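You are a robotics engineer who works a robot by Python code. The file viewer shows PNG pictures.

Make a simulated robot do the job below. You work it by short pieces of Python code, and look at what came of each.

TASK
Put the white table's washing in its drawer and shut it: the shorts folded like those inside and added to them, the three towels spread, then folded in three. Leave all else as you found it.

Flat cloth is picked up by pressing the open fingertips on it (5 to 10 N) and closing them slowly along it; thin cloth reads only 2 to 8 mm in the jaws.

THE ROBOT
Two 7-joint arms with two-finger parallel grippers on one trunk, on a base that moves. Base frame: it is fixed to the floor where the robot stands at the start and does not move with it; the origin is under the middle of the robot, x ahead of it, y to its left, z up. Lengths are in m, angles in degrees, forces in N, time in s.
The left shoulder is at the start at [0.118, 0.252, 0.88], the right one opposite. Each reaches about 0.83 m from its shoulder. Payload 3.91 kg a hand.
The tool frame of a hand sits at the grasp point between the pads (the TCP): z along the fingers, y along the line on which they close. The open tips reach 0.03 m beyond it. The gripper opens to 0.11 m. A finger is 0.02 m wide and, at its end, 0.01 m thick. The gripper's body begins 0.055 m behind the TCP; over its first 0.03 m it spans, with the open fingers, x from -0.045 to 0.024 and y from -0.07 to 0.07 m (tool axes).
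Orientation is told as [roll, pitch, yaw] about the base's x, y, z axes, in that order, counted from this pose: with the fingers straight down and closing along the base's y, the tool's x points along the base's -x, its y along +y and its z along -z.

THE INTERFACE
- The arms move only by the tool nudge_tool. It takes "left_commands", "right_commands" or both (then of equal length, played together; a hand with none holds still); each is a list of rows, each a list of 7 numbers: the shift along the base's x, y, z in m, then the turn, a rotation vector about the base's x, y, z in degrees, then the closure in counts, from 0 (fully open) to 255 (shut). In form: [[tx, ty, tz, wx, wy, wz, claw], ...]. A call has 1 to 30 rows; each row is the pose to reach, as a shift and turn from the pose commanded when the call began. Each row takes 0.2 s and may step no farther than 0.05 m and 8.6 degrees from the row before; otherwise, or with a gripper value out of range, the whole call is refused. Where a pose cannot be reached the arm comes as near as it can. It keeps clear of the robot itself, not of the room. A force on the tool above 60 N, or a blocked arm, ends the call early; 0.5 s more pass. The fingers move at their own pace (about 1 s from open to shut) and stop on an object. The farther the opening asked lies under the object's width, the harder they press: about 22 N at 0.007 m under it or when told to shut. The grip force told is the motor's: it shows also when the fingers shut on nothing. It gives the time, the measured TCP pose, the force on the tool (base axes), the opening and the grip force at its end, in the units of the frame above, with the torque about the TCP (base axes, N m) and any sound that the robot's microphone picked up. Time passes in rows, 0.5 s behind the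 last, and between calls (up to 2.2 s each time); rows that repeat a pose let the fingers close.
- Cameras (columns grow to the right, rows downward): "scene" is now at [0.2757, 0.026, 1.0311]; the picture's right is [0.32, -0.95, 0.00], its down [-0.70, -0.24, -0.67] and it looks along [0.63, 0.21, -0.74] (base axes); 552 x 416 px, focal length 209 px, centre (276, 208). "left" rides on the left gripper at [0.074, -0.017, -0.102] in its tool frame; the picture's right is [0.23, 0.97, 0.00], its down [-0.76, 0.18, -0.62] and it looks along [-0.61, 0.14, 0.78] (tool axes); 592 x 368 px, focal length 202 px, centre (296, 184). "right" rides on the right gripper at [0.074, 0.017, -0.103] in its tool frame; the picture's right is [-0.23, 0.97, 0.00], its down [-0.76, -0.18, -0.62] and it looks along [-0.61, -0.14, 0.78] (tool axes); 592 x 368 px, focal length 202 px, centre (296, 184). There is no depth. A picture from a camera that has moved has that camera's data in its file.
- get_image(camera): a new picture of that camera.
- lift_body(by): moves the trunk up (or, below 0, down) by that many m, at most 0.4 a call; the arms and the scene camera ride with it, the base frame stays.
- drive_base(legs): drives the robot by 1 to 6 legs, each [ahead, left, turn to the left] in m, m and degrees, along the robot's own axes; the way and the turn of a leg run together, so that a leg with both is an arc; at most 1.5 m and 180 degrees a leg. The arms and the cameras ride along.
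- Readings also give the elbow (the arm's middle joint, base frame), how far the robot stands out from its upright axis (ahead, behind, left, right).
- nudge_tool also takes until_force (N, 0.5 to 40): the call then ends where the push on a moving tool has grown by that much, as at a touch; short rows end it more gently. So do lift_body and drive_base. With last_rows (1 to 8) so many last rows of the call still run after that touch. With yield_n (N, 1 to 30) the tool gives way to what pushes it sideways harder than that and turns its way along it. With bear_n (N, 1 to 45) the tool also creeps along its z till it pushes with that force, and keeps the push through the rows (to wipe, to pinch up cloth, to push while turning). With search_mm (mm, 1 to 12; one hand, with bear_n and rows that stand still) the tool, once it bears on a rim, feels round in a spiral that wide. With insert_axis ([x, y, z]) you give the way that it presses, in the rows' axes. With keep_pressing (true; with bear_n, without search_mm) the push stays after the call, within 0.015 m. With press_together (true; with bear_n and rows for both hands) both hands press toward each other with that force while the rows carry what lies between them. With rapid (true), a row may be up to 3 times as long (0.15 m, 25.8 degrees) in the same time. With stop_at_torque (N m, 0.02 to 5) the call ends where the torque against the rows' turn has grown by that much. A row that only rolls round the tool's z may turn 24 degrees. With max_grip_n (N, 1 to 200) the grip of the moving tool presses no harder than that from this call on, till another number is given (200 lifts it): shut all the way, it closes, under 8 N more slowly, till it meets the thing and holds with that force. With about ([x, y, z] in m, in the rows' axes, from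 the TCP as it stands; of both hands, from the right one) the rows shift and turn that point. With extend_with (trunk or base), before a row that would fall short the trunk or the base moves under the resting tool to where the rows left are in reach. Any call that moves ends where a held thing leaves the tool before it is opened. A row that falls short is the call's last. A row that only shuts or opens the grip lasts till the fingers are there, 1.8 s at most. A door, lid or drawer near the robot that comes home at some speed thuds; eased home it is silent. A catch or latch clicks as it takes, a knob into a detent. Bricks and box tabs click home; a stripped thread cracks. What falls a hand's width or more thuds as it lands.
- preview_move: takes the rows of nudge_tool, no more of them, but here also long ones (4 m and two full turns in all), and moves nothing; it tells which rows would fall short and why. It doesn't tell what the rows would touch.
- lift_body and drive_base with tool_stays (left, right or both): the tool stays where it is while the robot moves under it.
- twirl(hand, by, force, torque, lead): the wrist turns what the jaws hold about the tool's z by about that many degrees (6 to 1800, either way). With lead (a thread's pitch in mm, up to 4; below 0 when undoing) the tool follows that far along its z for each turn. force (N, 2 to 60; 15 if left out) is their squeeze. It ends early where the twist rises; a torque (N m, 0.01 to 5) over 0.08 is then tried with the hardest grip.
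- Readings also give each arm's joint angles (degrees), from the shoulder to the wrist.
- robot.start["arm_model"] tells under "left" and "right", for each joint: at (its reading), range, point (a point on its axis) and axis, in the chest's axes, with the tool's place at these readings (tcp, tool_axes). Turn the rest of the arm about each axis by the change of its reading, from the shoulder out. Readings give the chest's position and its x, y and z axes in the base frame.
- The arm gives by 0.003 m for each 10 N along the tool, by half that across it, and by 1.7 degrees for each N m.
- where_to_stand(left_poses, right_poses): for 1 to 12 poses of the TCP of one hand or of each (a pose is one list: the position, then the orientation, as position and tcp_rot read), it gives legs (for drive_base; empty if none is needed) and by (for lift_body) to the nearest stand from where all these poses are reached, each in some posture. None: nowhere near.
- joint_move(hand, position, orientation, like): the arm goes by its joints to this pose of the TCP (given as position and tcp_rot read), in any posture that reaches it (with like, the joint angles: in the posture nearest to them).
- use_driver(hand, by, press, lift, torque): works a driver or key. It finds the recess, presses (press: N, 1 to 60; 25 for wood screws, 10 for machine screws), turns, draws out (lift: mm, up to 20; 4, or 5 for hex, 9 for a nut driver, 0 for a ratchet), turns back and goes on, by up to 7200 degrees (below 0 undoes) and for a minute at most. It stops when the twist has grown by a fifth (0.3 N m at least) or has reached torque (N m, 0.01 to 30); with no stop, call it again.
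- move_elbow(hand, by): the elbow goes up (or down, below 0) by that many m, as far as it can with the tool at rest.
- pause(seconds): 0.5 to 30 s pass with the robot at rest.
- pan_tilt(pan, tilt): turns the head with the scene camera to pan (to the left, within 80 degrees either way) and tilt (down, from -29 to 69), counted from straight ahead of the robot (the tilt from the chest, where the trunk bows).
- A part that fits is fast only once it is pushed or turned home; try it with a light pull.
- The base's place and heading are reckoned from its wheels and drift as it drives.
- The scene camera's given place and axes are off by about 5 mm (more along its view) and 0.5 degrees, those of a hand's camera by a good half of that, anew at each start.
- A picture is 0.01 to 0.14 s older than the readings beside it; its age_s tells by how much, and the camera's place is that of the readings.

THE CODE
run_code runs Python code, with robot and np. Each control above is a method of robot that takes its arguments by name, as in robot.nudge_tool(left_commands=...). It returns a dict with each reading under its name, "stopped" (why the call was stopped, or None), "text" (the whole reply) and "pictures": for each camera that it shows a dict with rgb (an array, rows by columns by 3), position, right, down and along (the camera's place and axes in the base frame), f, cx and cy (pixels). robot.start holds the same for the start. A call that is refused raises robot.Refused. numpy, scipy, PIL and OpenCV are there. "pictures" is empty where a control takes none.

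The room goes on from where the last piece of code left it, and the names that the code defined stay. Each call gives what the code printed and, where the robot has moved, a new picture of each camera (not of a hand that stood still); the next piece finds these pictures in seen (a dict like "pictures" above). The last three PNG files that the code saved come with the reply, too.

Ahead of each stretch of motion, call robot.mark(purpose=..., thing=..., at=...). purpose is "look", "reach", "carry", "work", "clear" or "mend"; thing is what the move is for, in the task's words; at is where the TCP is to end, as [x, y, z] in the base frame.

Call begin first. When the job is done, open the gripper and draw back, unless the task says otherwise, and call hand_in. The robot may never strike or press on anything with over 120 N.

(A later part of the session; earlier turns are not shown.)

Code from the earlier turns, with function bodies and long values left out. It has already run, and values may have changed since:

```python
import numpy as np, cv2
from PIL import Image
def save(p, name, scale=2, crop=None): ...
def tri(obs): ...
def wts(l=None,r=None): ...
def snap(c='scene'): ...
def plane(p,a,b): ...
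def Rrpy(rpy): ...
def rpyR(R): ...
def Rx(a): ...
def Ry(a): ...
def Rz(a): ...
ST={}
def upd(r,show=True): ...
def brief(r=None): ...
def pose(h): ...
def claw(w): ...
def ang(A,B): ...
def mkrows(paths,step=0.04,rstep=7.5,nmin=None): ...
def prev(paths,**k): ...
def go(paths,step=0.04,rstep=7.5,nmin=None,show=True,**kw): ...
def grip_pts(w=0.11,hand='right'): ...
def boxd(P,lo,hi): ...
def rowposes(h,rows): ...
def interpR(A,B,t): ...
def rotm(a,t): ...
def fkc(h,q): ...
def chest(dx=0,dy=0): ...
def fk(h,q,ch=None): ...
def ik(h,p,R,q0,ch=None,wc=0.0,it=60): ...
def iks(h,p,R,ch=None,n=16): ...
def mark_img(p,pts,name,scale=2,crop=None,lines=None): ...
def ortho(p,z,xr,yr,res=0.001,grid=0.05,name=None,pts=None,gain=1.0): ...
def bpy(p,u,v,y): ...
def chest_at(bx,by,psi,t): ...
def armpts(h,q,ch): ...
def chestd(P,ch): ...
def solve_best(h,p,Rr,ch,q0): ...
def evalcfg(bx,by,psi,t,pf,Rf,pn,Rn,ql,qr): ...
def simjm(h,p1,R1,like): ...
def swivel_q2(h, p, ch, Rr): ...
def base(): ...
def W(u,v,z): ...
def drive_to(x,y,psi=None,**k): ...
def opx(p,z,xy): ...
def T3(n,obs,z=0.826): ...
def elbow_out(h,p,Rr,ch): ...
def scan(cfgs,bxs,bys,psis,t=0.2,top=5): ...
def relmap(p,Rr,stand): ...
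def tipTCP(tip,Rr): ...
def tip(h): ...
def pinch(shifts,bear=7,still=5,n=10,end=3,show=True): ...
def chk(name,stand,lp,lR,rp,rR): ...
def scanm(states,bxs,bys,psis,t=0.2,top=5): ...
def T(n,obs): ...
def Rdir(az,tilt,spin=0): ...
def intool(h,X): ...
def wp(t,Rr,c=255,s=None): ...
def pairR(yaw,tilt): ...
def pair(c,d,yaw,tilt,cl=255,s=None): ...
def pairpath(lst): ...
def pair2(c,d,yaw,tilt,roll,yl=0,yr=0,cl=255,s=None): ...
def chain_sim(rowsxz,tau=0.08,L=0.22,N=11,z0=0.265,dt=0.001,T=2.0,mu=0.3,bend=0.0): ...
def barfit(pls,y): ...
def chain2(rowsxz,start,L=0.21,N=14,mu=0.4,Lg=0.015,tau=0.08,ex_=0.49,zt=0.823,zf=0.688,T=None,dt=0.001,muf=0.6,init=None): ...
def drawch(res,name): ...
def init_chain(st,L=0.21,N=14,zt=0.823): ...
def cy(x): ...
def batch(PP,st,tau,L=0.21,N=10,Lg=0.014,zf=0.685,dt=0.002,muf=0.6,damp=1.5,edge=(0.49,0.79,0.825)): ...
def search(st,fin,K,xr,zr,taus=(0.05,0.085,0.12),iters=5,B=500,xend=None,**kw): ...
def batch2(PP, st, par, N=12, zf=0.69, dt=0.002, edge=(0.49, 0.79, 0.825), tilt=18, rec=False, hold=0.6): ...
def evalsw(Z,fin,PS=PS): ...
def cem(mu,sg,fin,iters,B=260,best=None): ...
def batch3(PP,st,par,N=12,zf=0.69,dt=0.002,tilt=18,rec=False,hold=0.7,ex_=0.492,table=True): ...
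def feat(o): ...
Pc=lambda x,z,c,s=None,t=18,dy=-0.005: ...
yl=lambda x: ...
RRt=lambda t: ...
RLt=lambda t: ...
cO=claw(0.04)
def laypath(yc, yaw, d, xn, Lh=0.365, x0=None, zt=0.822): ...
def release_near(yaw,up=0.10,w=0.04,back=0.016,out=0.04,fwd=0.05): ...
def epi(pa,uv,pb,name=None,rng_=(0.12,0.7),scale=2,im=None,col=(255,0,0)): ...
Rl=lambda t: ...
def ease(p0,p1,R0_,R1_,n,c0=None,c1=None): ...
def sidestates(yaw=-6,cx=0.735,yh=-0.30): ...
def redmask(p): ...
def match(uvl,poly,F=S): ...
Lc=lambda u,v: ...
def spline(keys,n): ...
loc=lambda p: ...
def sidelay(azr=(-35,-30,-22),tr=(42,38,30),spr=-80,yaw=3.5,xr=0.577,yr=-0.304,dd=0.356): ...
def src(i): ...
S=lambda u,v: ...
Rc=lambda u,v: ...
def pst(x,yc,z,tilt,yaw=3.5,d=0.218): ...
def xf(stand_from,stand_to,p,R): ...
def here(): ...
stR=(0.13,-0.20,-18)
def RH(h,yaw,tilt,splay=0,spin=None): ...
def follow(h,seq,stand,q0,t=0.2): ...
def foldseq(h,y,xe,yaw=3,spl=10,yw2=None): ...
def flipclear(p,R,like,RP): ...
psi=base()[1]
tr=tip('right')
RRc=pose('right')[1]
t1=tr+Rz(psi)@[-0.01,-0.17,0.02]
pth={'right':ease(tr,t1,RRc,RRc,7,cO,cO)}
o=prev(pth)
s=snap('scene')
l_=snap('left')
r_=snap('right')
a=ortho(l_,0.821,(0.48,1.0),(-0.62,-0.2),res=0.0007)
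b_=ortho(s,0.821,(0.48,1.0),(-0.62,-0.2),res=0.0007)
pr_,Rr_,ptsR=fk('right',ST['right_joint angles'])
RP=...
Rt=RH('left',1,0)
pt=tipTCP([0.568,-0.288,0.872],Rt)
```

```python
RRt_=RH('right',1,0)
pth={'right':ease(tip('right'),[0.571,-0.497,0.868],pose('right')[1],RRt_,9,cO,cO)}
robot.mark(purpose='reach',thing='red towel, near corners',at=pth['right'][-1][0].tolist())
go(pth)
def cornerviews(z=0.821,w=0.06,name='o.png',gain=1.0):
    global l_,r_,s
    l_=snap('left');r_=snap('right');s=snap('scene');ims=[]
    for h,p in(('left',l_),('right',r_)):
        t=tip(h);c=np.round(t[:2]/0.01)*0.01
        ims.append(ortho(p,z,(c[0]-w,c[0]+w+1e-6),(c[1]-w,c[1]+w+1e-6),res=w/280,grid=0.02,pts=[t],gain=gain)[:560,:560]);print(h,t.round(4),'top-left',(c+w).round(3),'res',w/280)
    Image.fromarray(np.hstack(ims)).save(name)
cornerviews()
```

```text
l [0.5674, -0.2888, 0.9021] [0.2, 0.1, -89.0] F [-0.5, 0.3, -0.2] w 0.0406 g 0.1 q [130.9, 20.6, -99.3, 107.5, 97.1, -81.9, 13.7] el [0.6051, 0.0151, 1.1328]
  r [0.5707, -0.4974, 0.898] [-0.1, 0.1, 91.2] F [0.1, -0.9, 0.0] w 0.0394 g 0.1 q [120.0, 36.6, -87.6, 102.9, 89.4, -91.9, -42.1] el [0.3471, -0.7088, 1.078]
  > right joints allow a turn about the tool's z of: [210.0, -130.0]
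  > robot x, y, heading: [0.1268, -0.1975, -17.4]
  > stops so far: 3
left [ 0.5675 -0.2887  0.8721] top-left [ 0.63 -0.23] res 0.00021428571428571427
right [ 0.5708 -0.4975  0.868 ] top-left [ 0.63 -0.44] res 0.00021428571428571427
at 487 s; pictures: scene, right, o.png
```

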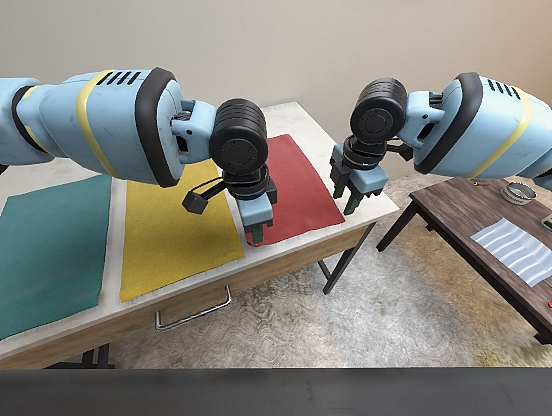

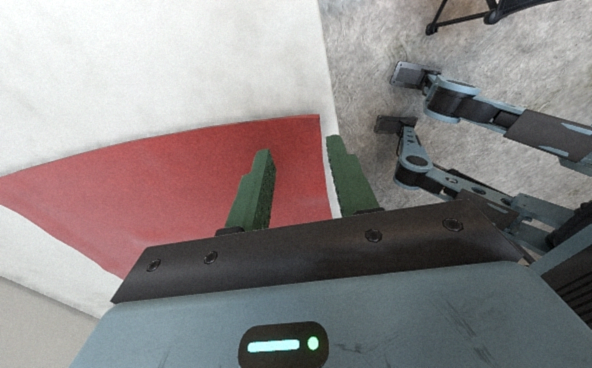

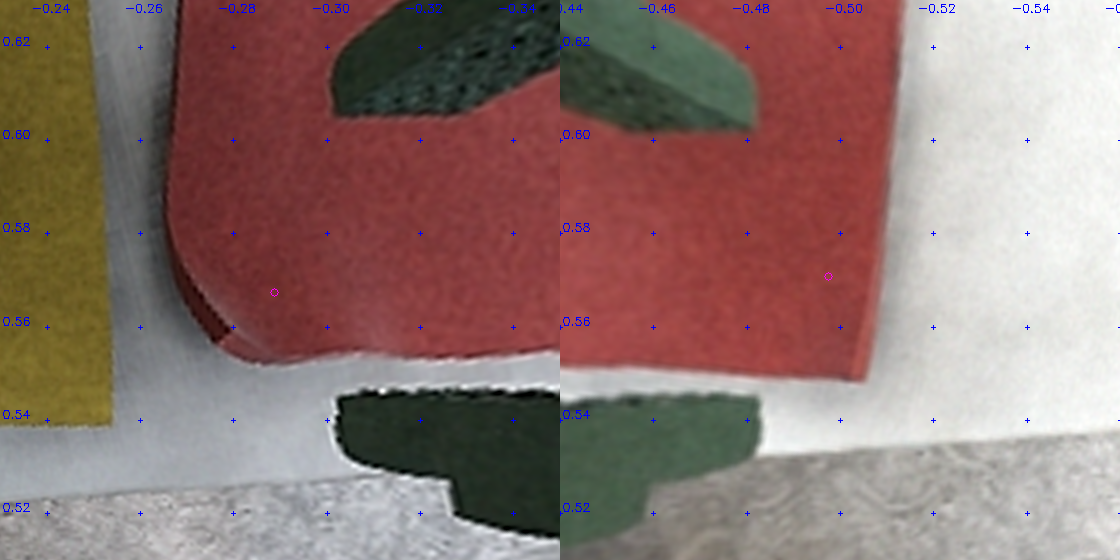

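```python
YW=3.0;ex=Rz(YW)@np.array([1.,0,0]);ey=Rz(YW)@np.array([0,1.,0])
gL=np.array([0.567,-0.284,0.825]);gR=np.array([0.565,-0.490,0.825])
robot.mark(purpose='reach',thing='red towel, near corners',at=(gL+[0,0,0.03]).tolist())
go({'left':[wp(gL,RH('left',1,0),cO,0.016)],'right':[wp(gR,RH('right',0,0),cO,0.016)]},show=False)
r=pinch({'left':[0,0,0],'right':[0,0,0]},bear=6,still=4,n=9,end=2)
cornerviews()
```

```text
l [0.5663, -0.284, 0.8536] [0.1, -0.4, -89.2] F [-1.8, 0.0, 6.2] w 0.0035 g 21.8 q [125.8, 21.2, -102.1, 108.1, 90.9, -78.4, 14.3] el [0.6081, 0.0171, 1.1021]
  r [0.5657, -0.489, 0.8516] [-0.3, -0.2, 90.0] F [0.4, 0.5, 5.6] w 0.0043 g 22.1 q [115.9, 36.2, -90.4, 103.8, 85.1, -87.4, -39.5] el [0.347, -0.708, 1.056]
  > left joints allow a turn about the tool's z of: [180.0, -160.0]
  > right joints allow a turn about the tool's z of: [210.0, -130.0]
  > robot x, y, heading: [0.1268, -0.1975, -17.4]
  > stops so far: 3
left [ 0.5664 -0.2842  0.8236] top-left [ 0.63 -0.22] res 0.00021428571428571427
right [ 0.5659 -0.4889  0.8216] top-left [ 0.63 -0.43] res 0.00021428571428571427
at 499 s; pictures: scene, right, left, o.png
```

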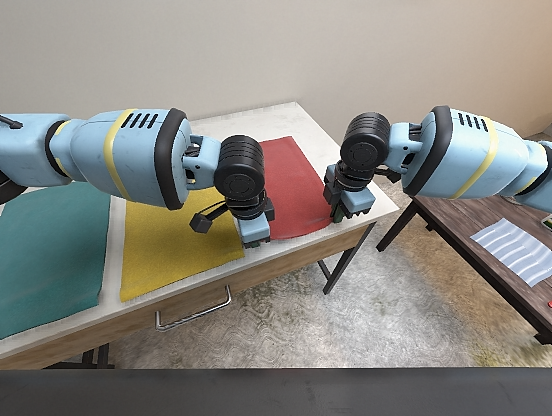

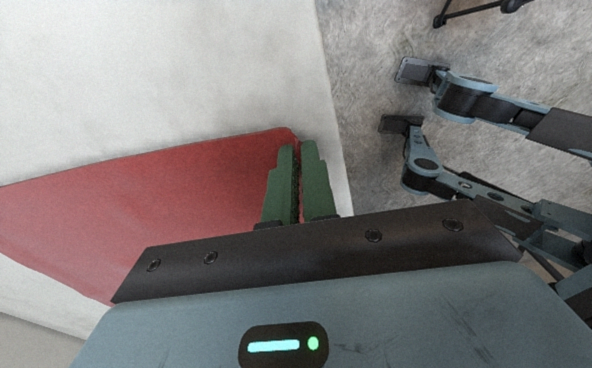

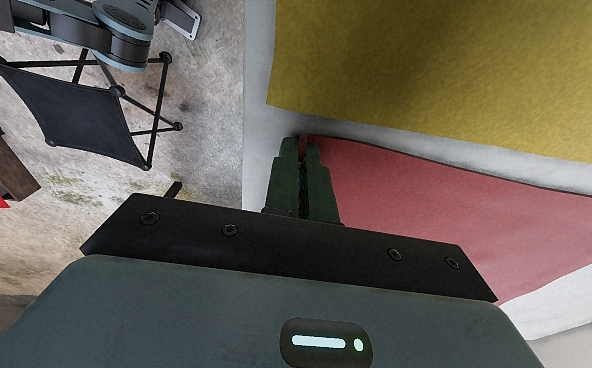

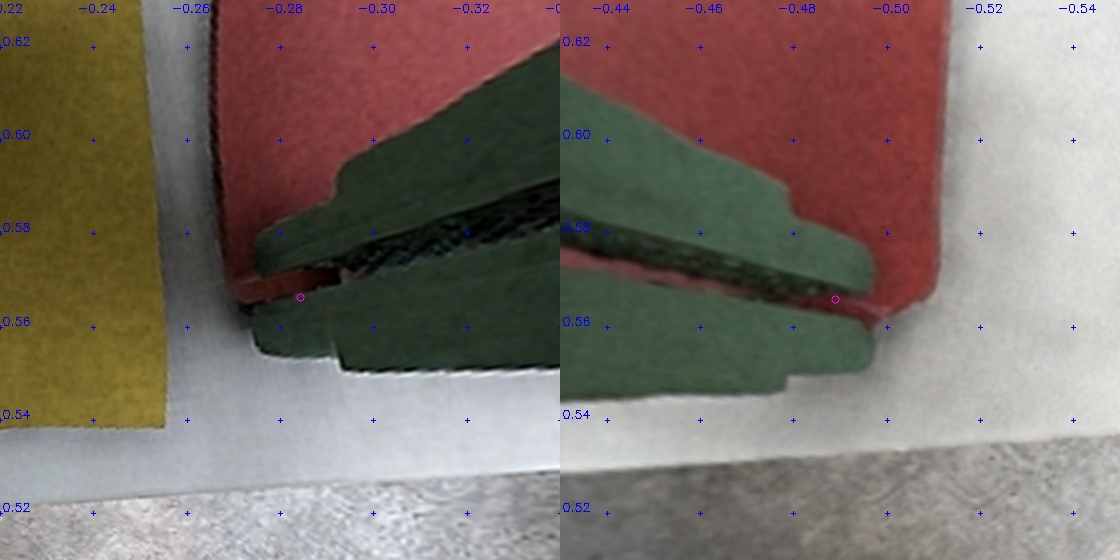

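```python
a=ortho(l_,0.821,(0.70,1.0),(-0.58,-0.2),res=0.0008);b_=ortho(s,0.821,(0.70,1.0),(-0.58,-0.2),res=0.0008);c_=ortho(r_,0.821,(0.70,1.0),(-0.58,-0.2),res=0.0008)
Image.fromarray(np.hstack([a,b_,c_])).save('o.png')
save(l_,'l.png',8,(260,110,360,200));save(r_,'r.png',8,(240,105,340,200))
```

```text
at 499 s; pictures: o.png, l.png, r.png
```

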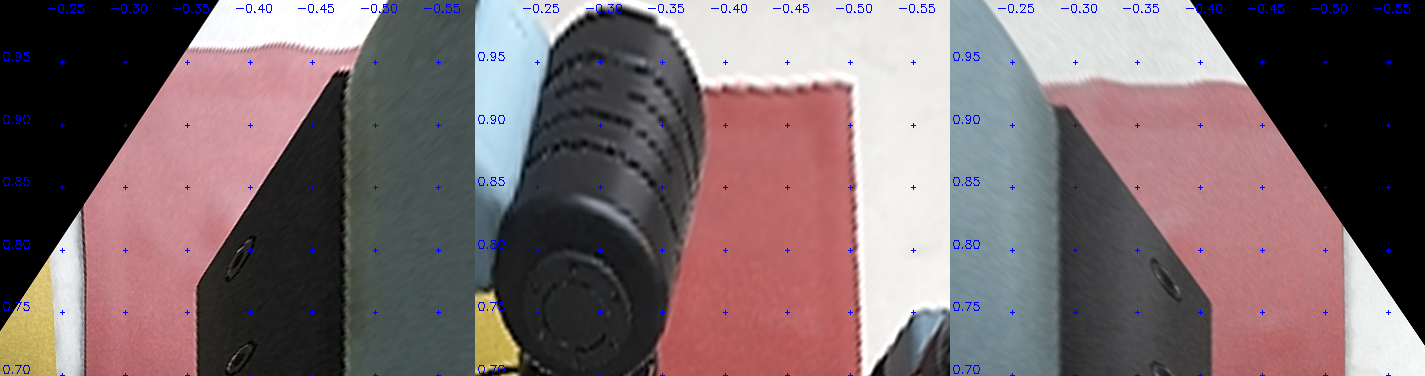

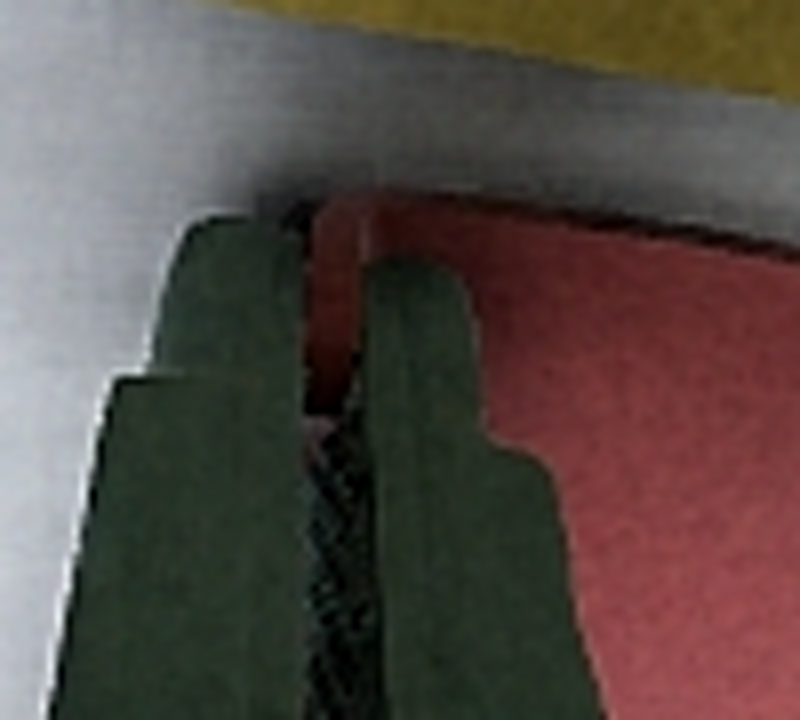

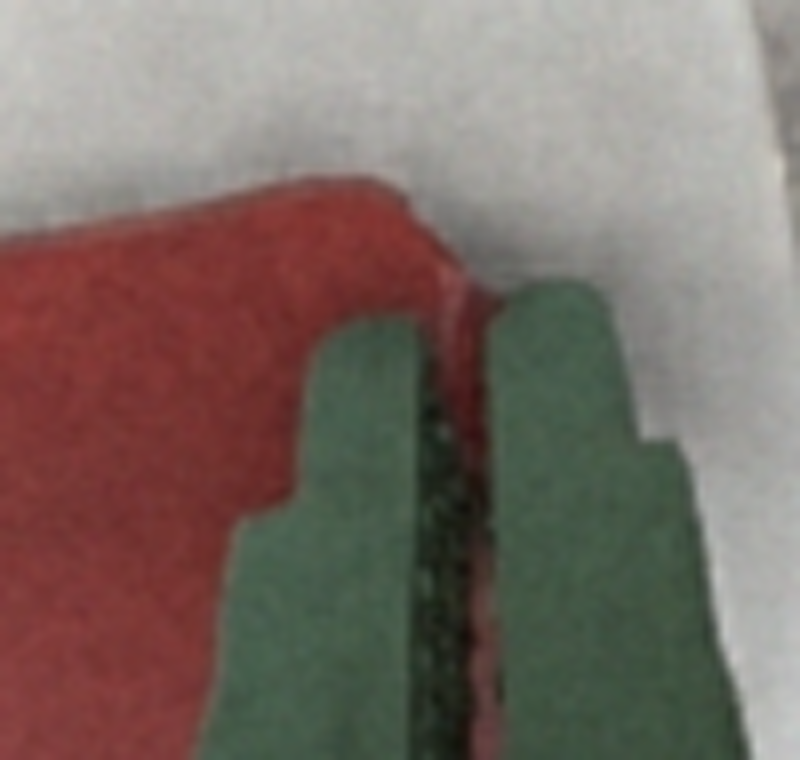

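```python
def PP(cE,a,h,d,tilt=0,splay=(0,0),cl=255,st=None,yaw=None,dy=0,hy=(0,0),da=0):
    yaw=YW if yaw is None else yaw
    e=Rz(yaw)@np.array([1.,0,0]);n=Rz(yaw)@np.array([0,1.,0]);c=np.array([cE[0],cE[1],0.82+h])+e*a+n*dy
    return (wp(c+n*d/2+e*da/2,RH('left',yaw+hy[0],tilt,splay[0]),cl,st),wp(c-n*d/2-e*da/2,RH('right',yaw+hy[1],tilt,splay[1]),cl,st))
cE=(0.530,-0.389);dd=0.207
pth=pairpath([PP(cE,0.032,0.025,dd,0,st=0.012,yaw=0.5,dy=0.002),PP(cE,-0.01,0.065,dd,3,(5,0),st=0.02,yaw=2,dy=0.001),PP(cE,-0.07,0.085,dd,5,(10,0),st=0.02),PP(cE,-0.092,0.09,dd,5,(12,0),st=0.012)])
o=prev(pth)
follow('left',[(w[0]+0.03*w[1][:,2],w[1]) for w in pth['left']],here(),ST['left_joint angles'])
if 'every row is in reach' in o['text']:
    robot.mark(purpose='work',thing='red towel, first fold',at=pth['left'][-1][0].tolist())
    r=go(pth)
def triview(xr,yr,z=0.821,res=0.0008,name='o.png',grid=0.05,pts=None):
    global l_,r_,s
    l_=snap('left');r_=snap('right');s=snap('scene')
    Image.fromarray(np.hstack([ortho(p,z,xr,yr,res=res,grid=grid,pts=pts) for p in(l_,s,r_)])).save(name)
triview((0.44,0.84),(-0.56,-0.22),res=0.0007)
```

```text
rows 12
every row is in reach
    [ 0.561 -0.283  0.845] [ 128   22 -100  109   93  -80   15] e0.0000 m35
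    [ 0.516 -0.285  0.885] [131  23 -96 121  92 -80  27] e0.0000 m23
    [ 0.455 -0.289  0.905] [133  20 -93 131  89 -80  43] e0.0000 m13
    [ 0.433 -0.29   0.91 ] [133  18 -91 135  88 -80  48] e0.0000 m9
  l [0.431, -0.2841, 0.9359] [4.4, -11.9, -86.7] F [-0.3, 0.5, -0.2] w 0.0027 g 21.8 q [134.3, 17.6, -92.3, 134.1, 88.5, -77.7, 48.6] el [0.5999, -0.0022, 1.1559]
  r [0.4408, -0.498, 0.9368] [-4.2, 0.2, 92.7] F [0.4, -0.2, -0.1] w 0.0043 g 21.7 q [122.9, 52.6, -82.9, 133.8, 93.1, -93.6, -28.6] el [0.268, -0.7609, 1.0939]
  > left joints allow a turn about the tool's z of: [220.0, -120.0]
  > right joints allow a turn about the tool's z of: [200.0, -140.0]
  > robot x, y, heading: [0.1268, -0.1975, -17.4]
  > stops so far: 3
at 502 s; pictures: scene, right, left, o.png
```

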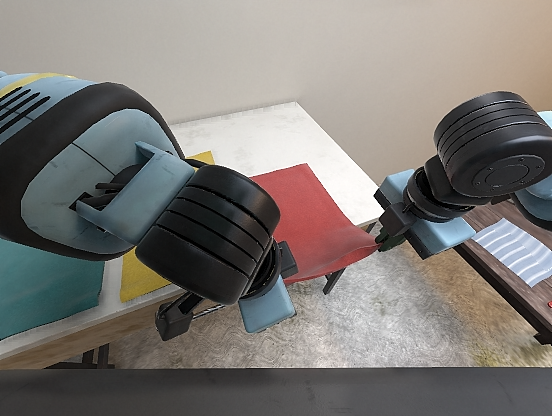

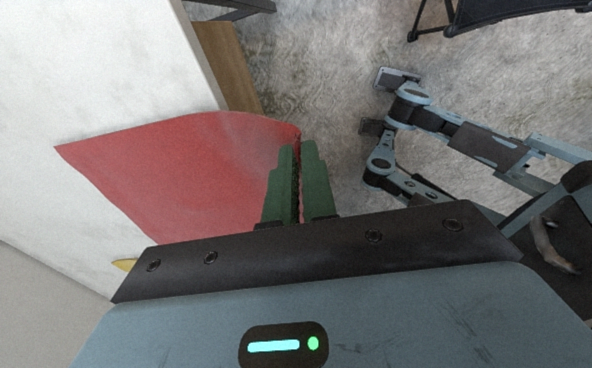

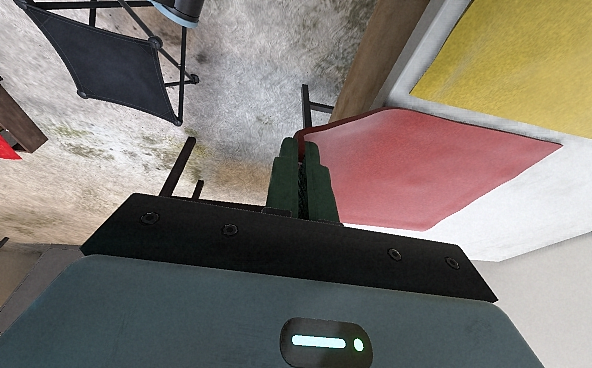

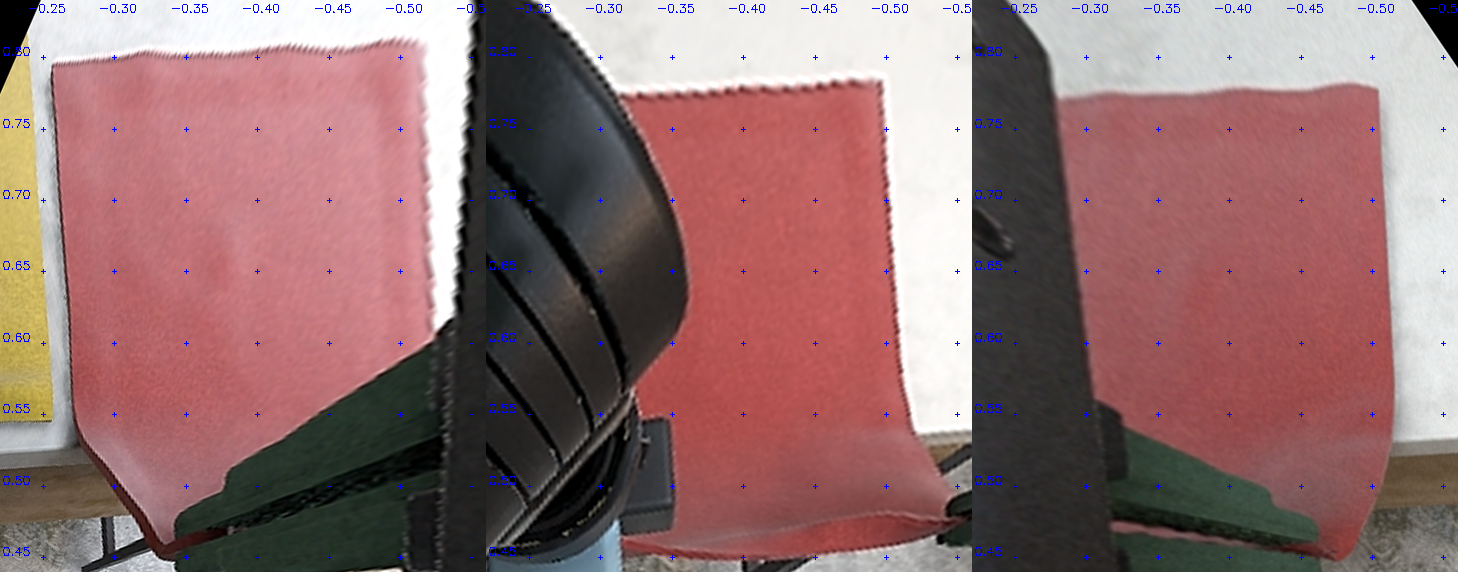

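```python
def arc1(cE,dd,a0=-0.094,h0=0.108,aE=0.069,spl=12,dy=-0.002,**k):
    return pairpath([PP(cE,a0,h0,dd,2,(spl,0),st=0.012,**k),PP(cE,aE-0.119,0.118,dd,-8,(spl*0.7,0),st=0.018,**k),PP(cE,aE-0.069,0.105,dd,-17,(spl*0.3,0),st=0.018,dy=dy,**k),
                     PP(cE,aE-0.029,0.072,dd,-25,st=0.018,dy=dy,**k),PP(cE,aE-0.007,0.036,dd,-30,st=0.015,dy=dy,**k),PP(cE,aE,0.015,dd,-30,st=0.011,dy=dy,**k)])
pth=arc1(cE,dd);o=prev(pth)
if 'every row is in reach' in o['text']:
    robot.mark(purpose='work',thing='red towel, first fold',at=pth['left'][-1][0].tolist())
    r=go(pth)
triview((0.44,0.84),(-0.56,-0.22),res=0.0007,z=0.823)
```

```text
rows 19
every row is in reach
  l [0.608, -0.283, 0.8619] [-29.6, 0.1, -87.1] F [-0.5, 0.3, 0.0] w 0.0027 g 21.7 q [115.5, 20.7, -91.4, 80.9, 114.6, -91.2, -10.2] el [0.6069, 0.0141, 1.0509]
  r [0.6186, -0.4898, 0.8606] [29.4, 0.1, 93.0] F [0.3, -0.5, 0.5] w 0.0043 g 21.9 q [121.3, 12.4, -102.6, 57.7, 109.2, -106.4, -64.9] el [0.429, -0.5971, 1.0783]
  > left joints allow a turn about the tool's z of: [160.0, -210.0]
  > right joints allow a turn about the tool's z of: [250.0, -100.0]
  > robot x, y, heading: [0.1268, -0.1974, -17.4]
  > stops so far: 3
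at 506 s; pictures: scene, right, left, o.png
```

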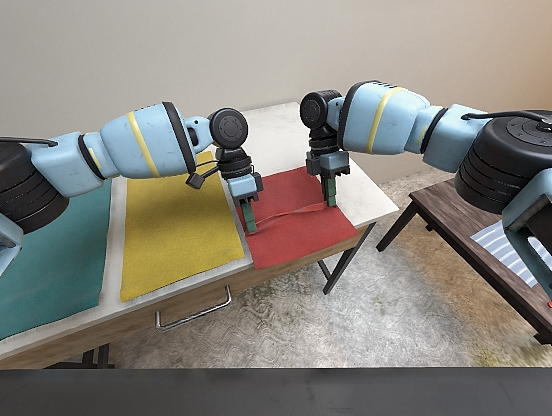

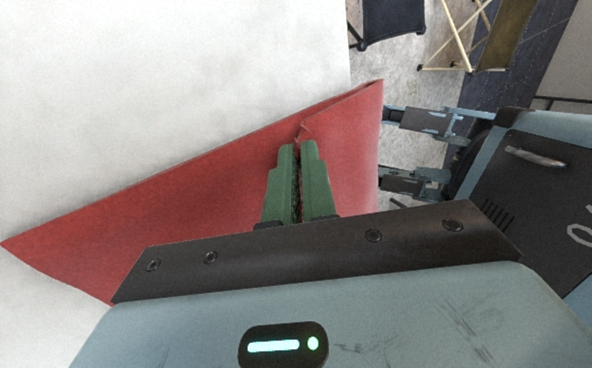

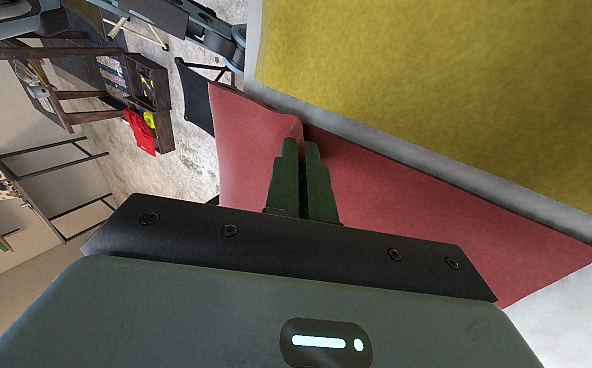

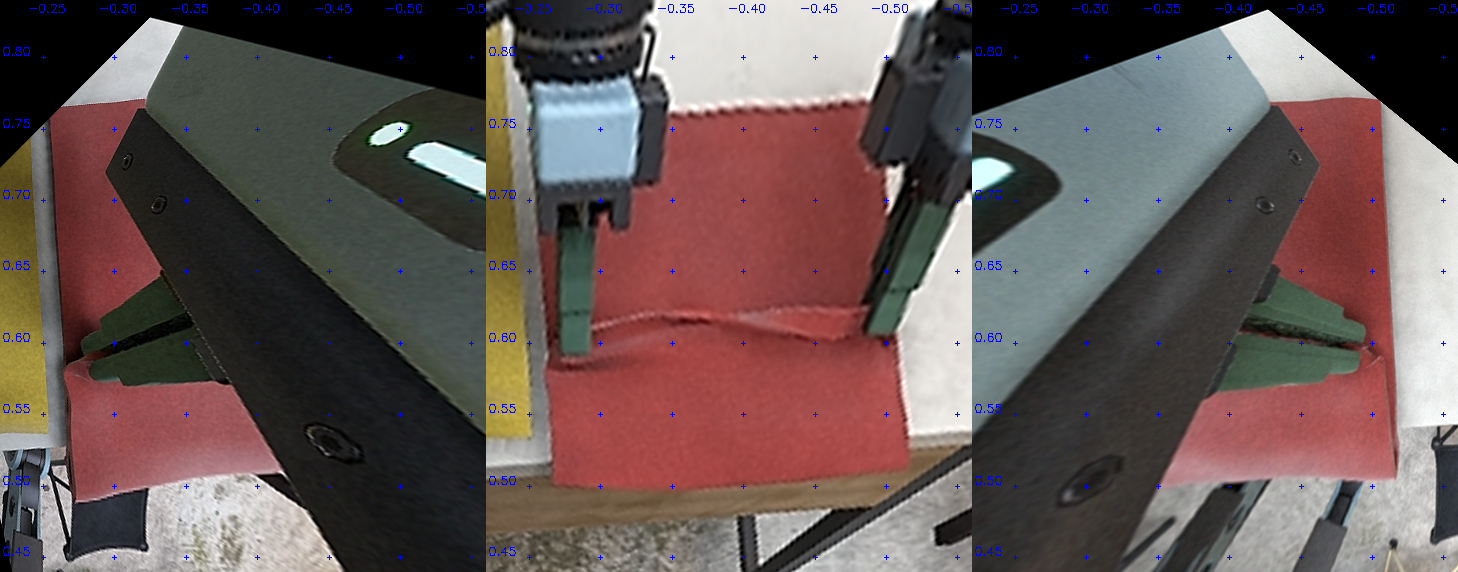

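```python
def release1(cE,dd,aE,aF,dF,dy=-0.002,dyF=0,**k):
    c1=claw(0.016);c2=claw(0.03)
    return pairpath([PP(cE,aE+0.005,0.017,dd,-30,cl=c1,st=0.003,dy=dy,**k),PP(cE,aE+0.012,0.02,dd,-30,cl=c2,st=0.004,dy=dy,**k),PP(cE,aE+0.03,0.023,dd,-28,cl=c2,st=0.01,dy=dy,**k),
                     PP(cE,aE+0.06,0.035,dd,-20,cl=c2,st=0.016,dy=dy,**k),PP(cE,aF-0.035,0.052,dF,-6,cl=cO,st=0.025,dy=dyF,**k),PP(cE,aF,0.05,dF,0,cl=cO,st=0.018,dy=dyF,**k)])
pth=release1(cE,dd,0.069,0.218,0.218,dyF=-0.003);o=prev(pth)
if 'every row is in reach' in o['text']:
    robot.mark(purpose='reach',thing='red towel, far corners',at=pth['left'][-1][0].tolist())
    r=go(pth)
triview((0.44,0.84),(-0.56,-0.22),res=0.0007,z=0.823,name='a.png');cornerviews()
```

```text
rows 14
every row is in reach
  l [0.7423, -0.2716, 0.9002] [-0.2, -0.1, -87.1] F [-0.7, 0.5, 0.0] w 0.0402 g 0.1 q [125.9, 19.3, -96.8, 72.0, 96.2, -86.5, -17.6] el [0.608, 0.0053, 1.106]
  r [0.7539, -0.4893, 0.9001] [0.3, -0.1, 93.2] F [-0.3, -0.3, -0.2] w 0.0398 g 0.1 q [124.6, 1.7, -99.8, 33.9, 100.2, -87.9, -78.7] el [0.45, -0.5381, 1.0979]
  > left joints allow a turn about the tool's z of: [150.0, -190.0]
  > right joints allow a turn about the tool's z of: [250.0, -90.0]
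  > robot x, y, heading: [0.1268, -0.1974, -17.4]
  > stops so far: 3
left [ 0.7422 -0.2717  0.8702] top-left [ 0.8  -0.21] res 0.00021428571428571427
right [ 0.7537 -0.4893  0.8701] top-left [ 0.81 -0.43] res 0.00021428571428571427
at 509 s; pictures: scene, right, left, a.png, o.png
```

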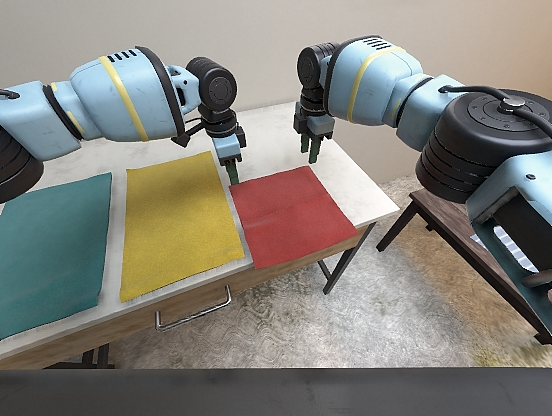

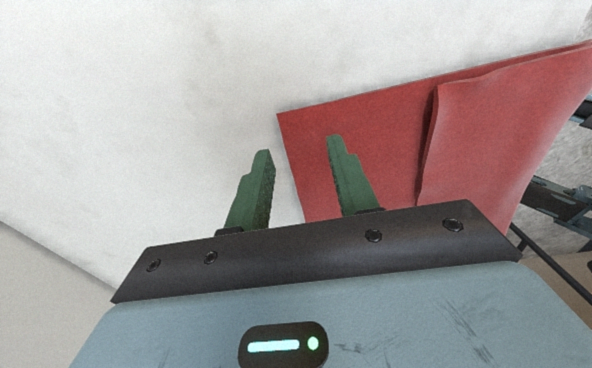

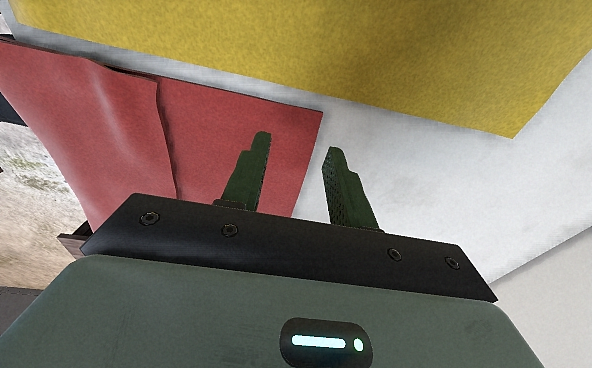

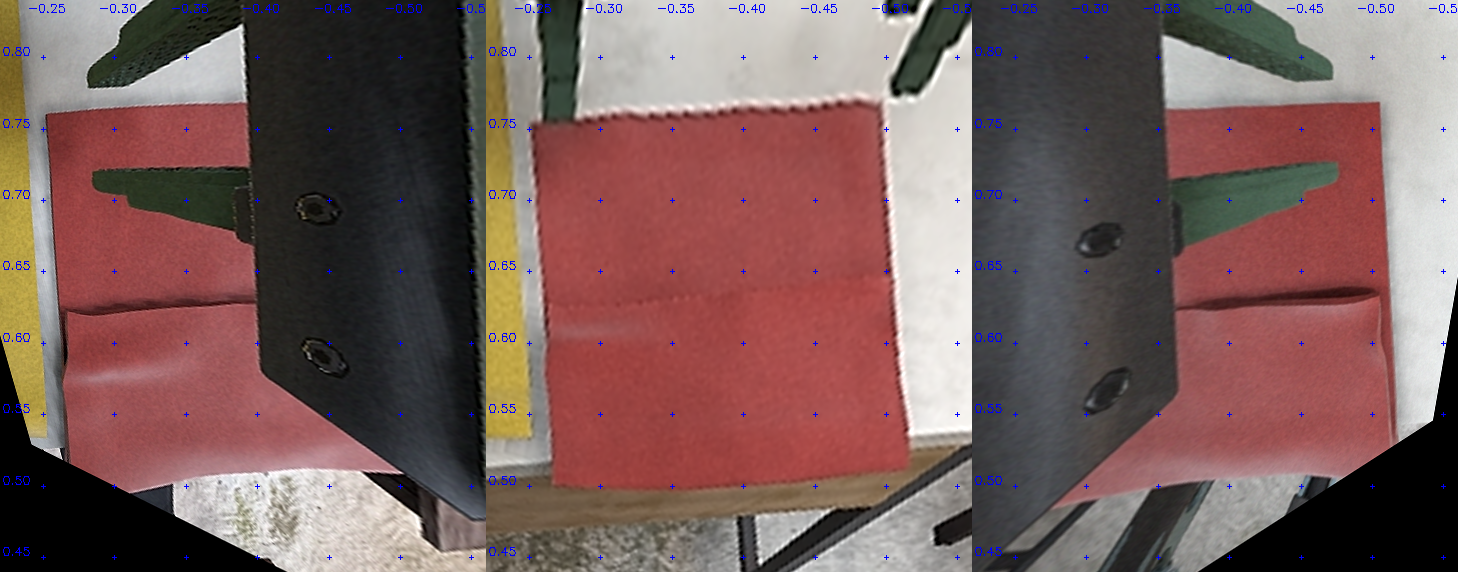

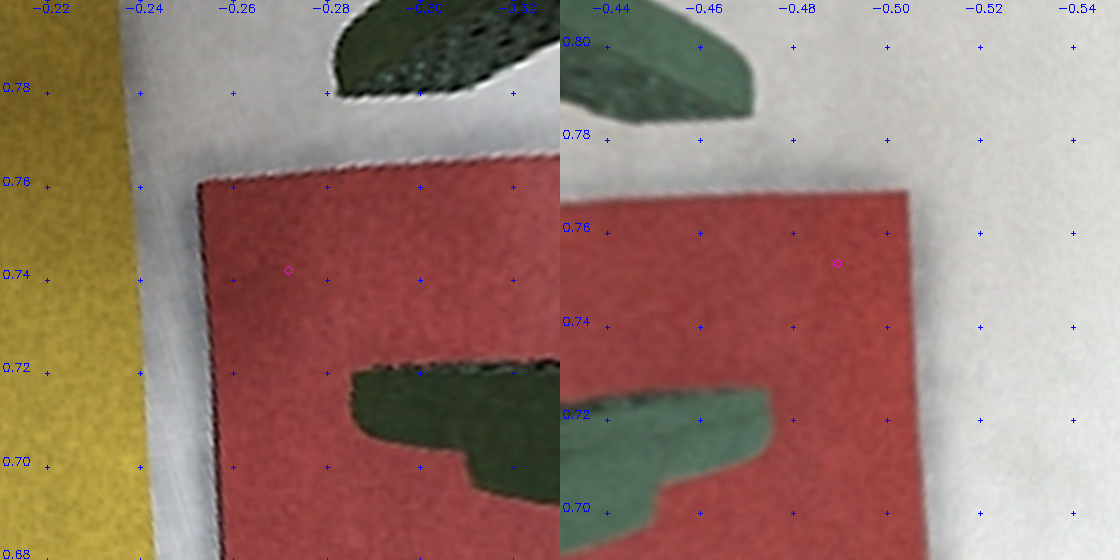

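```python
gL=np.array([0.761,-0.253,0.825])-ex*0.016-ey*0.015;gR=np.array([0.769,-0.504,0.825])-ex*0.016+ey*0.015
robot.mark(purpose='reach',thing='red towel, far corners',at=(gL+[0,0,0.03]).tolist())
go({'left':[wp(gL,RH('left',YW,0),cO,0.016)],'right':[wp(gR,RH('right',YW,0),cO,0.016)]},show=False)
r=pinch({'left':-0.016*ex,'right':-0.016*ex},bear=6,still=4,n=9,end=2)
def held(): return ST['left_gripper_width']>0.002 and ST['right_gripper_width']>0.002
def grips(cE):
    c=(tip('left')+tip('right'))/2-[cE[0],cE[1],0];v=tip('left')-tip('right')
    return float(c@ex),float(c@ey),float(v@ey),float(v@ex)
aS,dy,dd,da=grips(cE);print(aS,dy,dd,da)
def arc2(cE,dd,aS,aE,dy,dyE,spl=10,tl=26,**k):
    c=(aS+aE)/2;rr=(aS-aE)/2;out=[]
    for th,f,t_,st in[(18,0.97,0,0.012),(48,0.93,3,0.018),(85,0.92,9,0.018),(122,0.92,16,0.018),(152,0.96,22,0.015)]:
        u=th/180;out.append(PP(cE,c+rr*f*np.cos(np.radians(th)),0.003+0.004*u+rr*f*np.sin(np.radians(th)),dd,t_*tl/26,(spl*u,0),st=st,dy=dy+(dyE-dy)*u,**k))
    out.append(PP(cE,aE,0.02,dd,tl,(spl,0),st=0.011,dy=dyE,**k));return pairpath(out)
if held():
    pth=arc2(cE,dd,aS,0.006,dy,dy);o=prev(pth)
    if 'every row is in reach' in o['text']:
        robot.mark(purpose='work',thing='red towel, second fold',at=pth['left'][-1][0].tolist())
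        r=go(pth)
triview((0.44,0.74),(-0.56,-0.22),res=0.0007,z=0.826)
```

```text
l [0.7309, -0.2696, 0.8526] [0.5, 0.2, -87.0] F [1.2, -0.2, 4.8] w 0.0047 g 22.2 q [121.4, 20.2, -97.7, 75.4, 91.8, -82.9, -14.6] el [0.609, 0.011, 1.0799]
  r [0.7365, -0.4902, 0.85] [-0.2, -0.4, 93.1] F [1.0, 0.6, 6.9] w 0.0043 g 21.8 q [120.6, 7.6, -99.4, 45.7, 96.7, -82.6, -72.6] el [0.4399, -0.571, 1.0739]
  > left joints allow a turn about the tool's z of: [150.0, -190.0]
  > right joints allow a turn about the tool's z of: [240.0, -100.0]
  > robot x, y, heading: [0.1268, -0.1975, -17.4]
  > stops so far: 3
0.20408016838751206 -0.001416138250907365 0.22048585329290696 0.006110428770081076
rows 22
every row is in reach
  l [0.516, -0.2761, 0.8638] [25.3, -10.3, -87.2] F [-0.3, -0.8, 0.6] w 0.0047 g 22.1 q [126.5, 17.3, -104.7, 131.3, 60.4, -88.3, 49.4] el [0.6071, -0.0051, 1.106]
  r [0.5287, -0.5012, 0.8635] [-25.6, 0.1, 92.9] F [0.2, 0.6, 0.6] w 0.0043 g 21.5 q [125.0, 51.0, -104.1, 129.6, 61.3, -67.8, -24.7] el [0.276, -0.757, 1.0911]
  > left joints allow a turn about the tool's z of: [240.0, -140.0]
  > right joints allow a turn about the tool's z of: [230.0, -170.0]
  > robot x, y, heading: [0.1268, -0.1975, -17.4]
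  > stops so far: 3
at 519 s; pictures: scene, right, left, o.png
```

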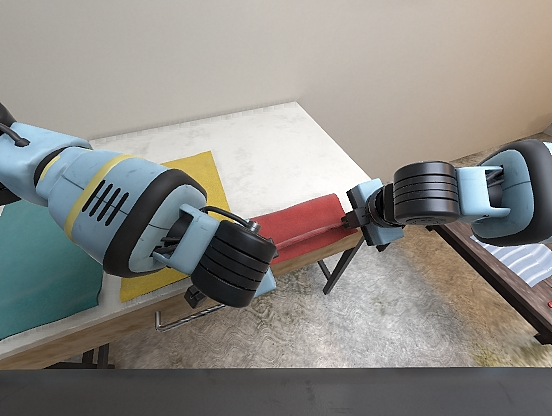

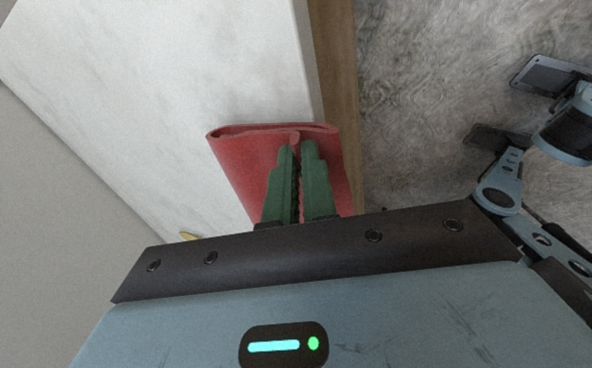

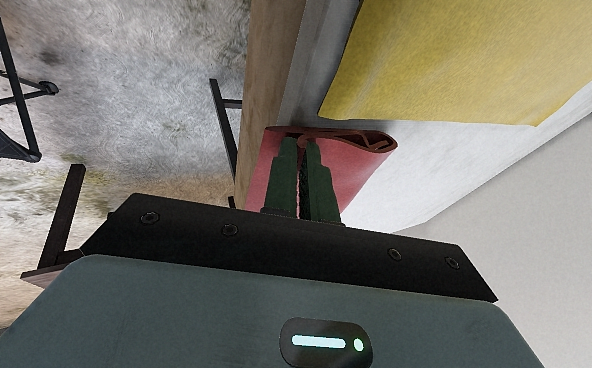

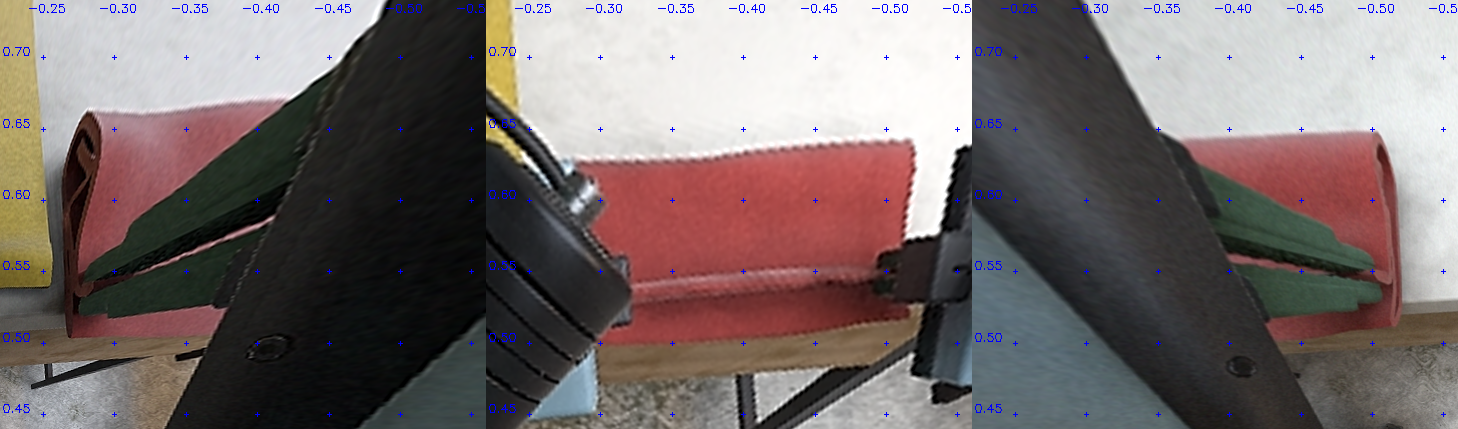

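```python
save(l_,'l.png',8,(250,105,410,185));save(r_,'r.png',8,(195,100,355,180));save(s,'s.png',7,(235,175,385,285))
```

```text
at 519 s; pictures: l.png, r.png, s.png
```

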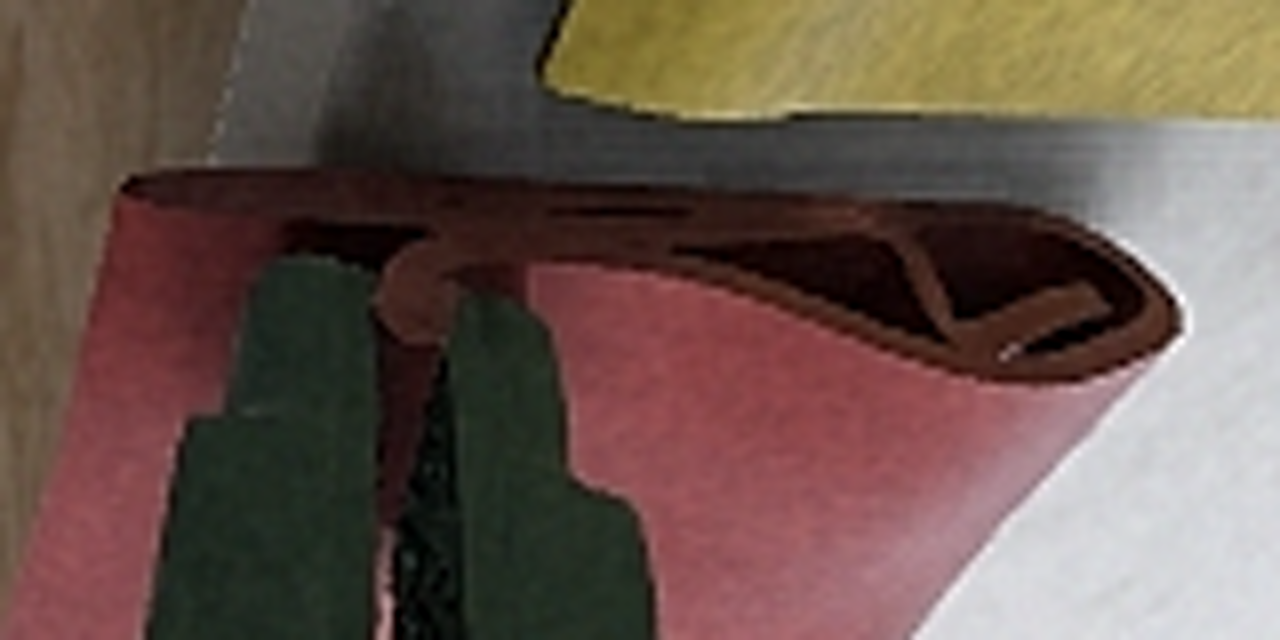

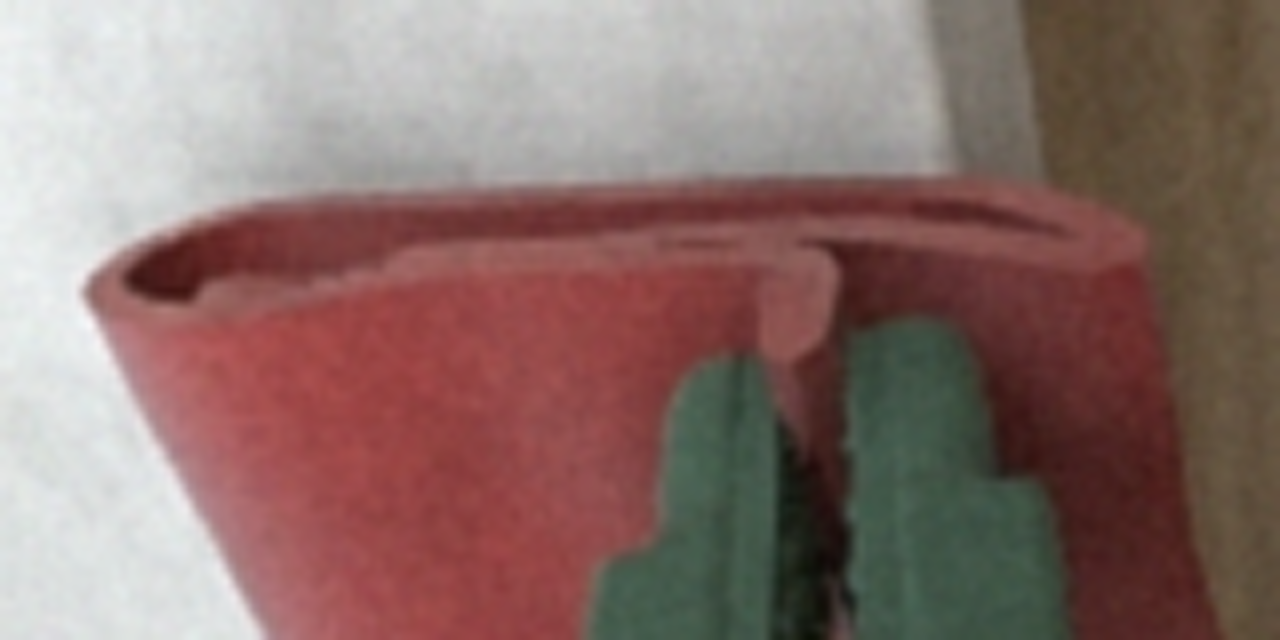

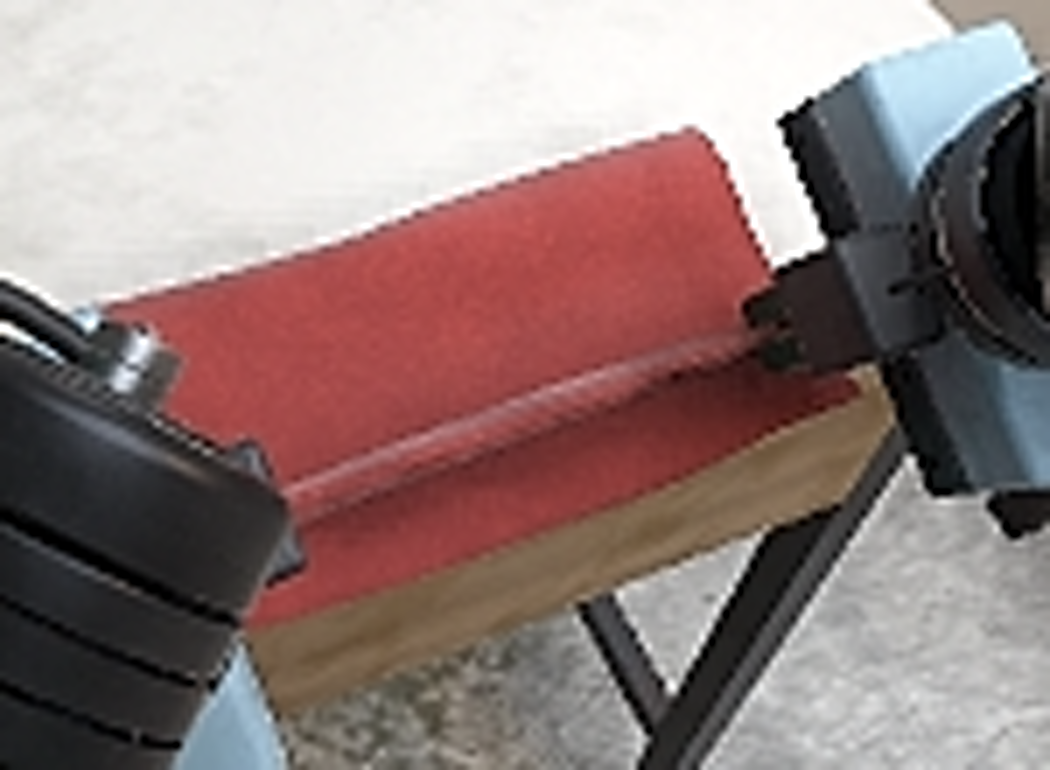

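```python
def release2(cE,dd,aE,dy,spl=10,tl=26,**k):
    c1=claw(0.016);c2=claw(0.03)
    return [PP(cE,aE-0.005,0.022,dd,tl,(spl,0),cl=c1,st=0.003,dy=dy,**k),PP(cE,aE-0.012,0.025,dd,tl,(spl,0),cl=c2,st=0.004,dy=dy,**k),PP(cE,aE-0.030,0.028,dd,tl-3,(spl,0),cl=c2,st=0.01,dy=dy,**k),
            PP(cE,aE-0.048,0.045,dd,tl-10,(spl,0),cl=c2,st=0.016,dy=dy,**k),PP(cE,aE-0.04,0.08,dd,tl-17,(spl*0.6,0),cl=cO,st=0.022,dy=dy,**k)]
stY=(0.087,-0.15,3)
def hovers(stand,pL,pR,yaw=YW):
    a=xf(here(),stand,pL,RH('left',yaw,0));b=xf(here(),stand,pR,RH('right',yaw,0));return (wp(a[0],a[1],cO,0.03),wp(b[0],b[1],cO,0.03))
pth=pairpath(release2(cE,dd,0.006,dy)+[hovers(stY,[0.535,-0.022,0.905],[0.553,-0.238,0.905])]);o=prev(pth)
print([(w[0]+0.03*w[1][:,2]).round(3) for w in (pth['left'][-1],pth['right'][-1])])
if 'every row is in reach' in o['text']:
    robot.mark(purpose='clear',thing='red towel',at=pth['left'][-1][0].tolist())
    r=go(pth)
triview((0.44,0.74),(-0.56,-0.22),res=0.0007,z=0.826)
```

```text
rows 15
every row is in reach
[array([ 0.591, -0.234,  0.905]), array([ 0.533, -0.442,  0.905])]
  l [0.5917, -0.2327, 0.9349] [0.2, 0.1, -107.4] F [-0.4, 0.6, -0.4] w 0.0406 g 0.0 q [127.7, 31.3, -90.5, 111.8, 96.2, -90.6, -9.6] el [0.6029, 0.0761, 1.1181]
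  r [0.5332, -0.4427, 0.9349] [-0.1, 0.2, 72.3] F [-0.1, -0.7, 0.0] w 0.0406 g 0.1 q [134.3, 33.0, -98.4, 111.6, 99.9, -85.1, -12.1] el [0.355, -0.693, 1.147]
  > left joints allow a turn about the tool's z of: [160.0, -180.0]
  > right joints allow a turn about the tool's z of: [200.0, -160.0]
  > robot x, y, heading: [0.1268, -0.1974, -17.4]
  > stops so far: 3
at 522 s; pictures: scene, right, left, o.png
```

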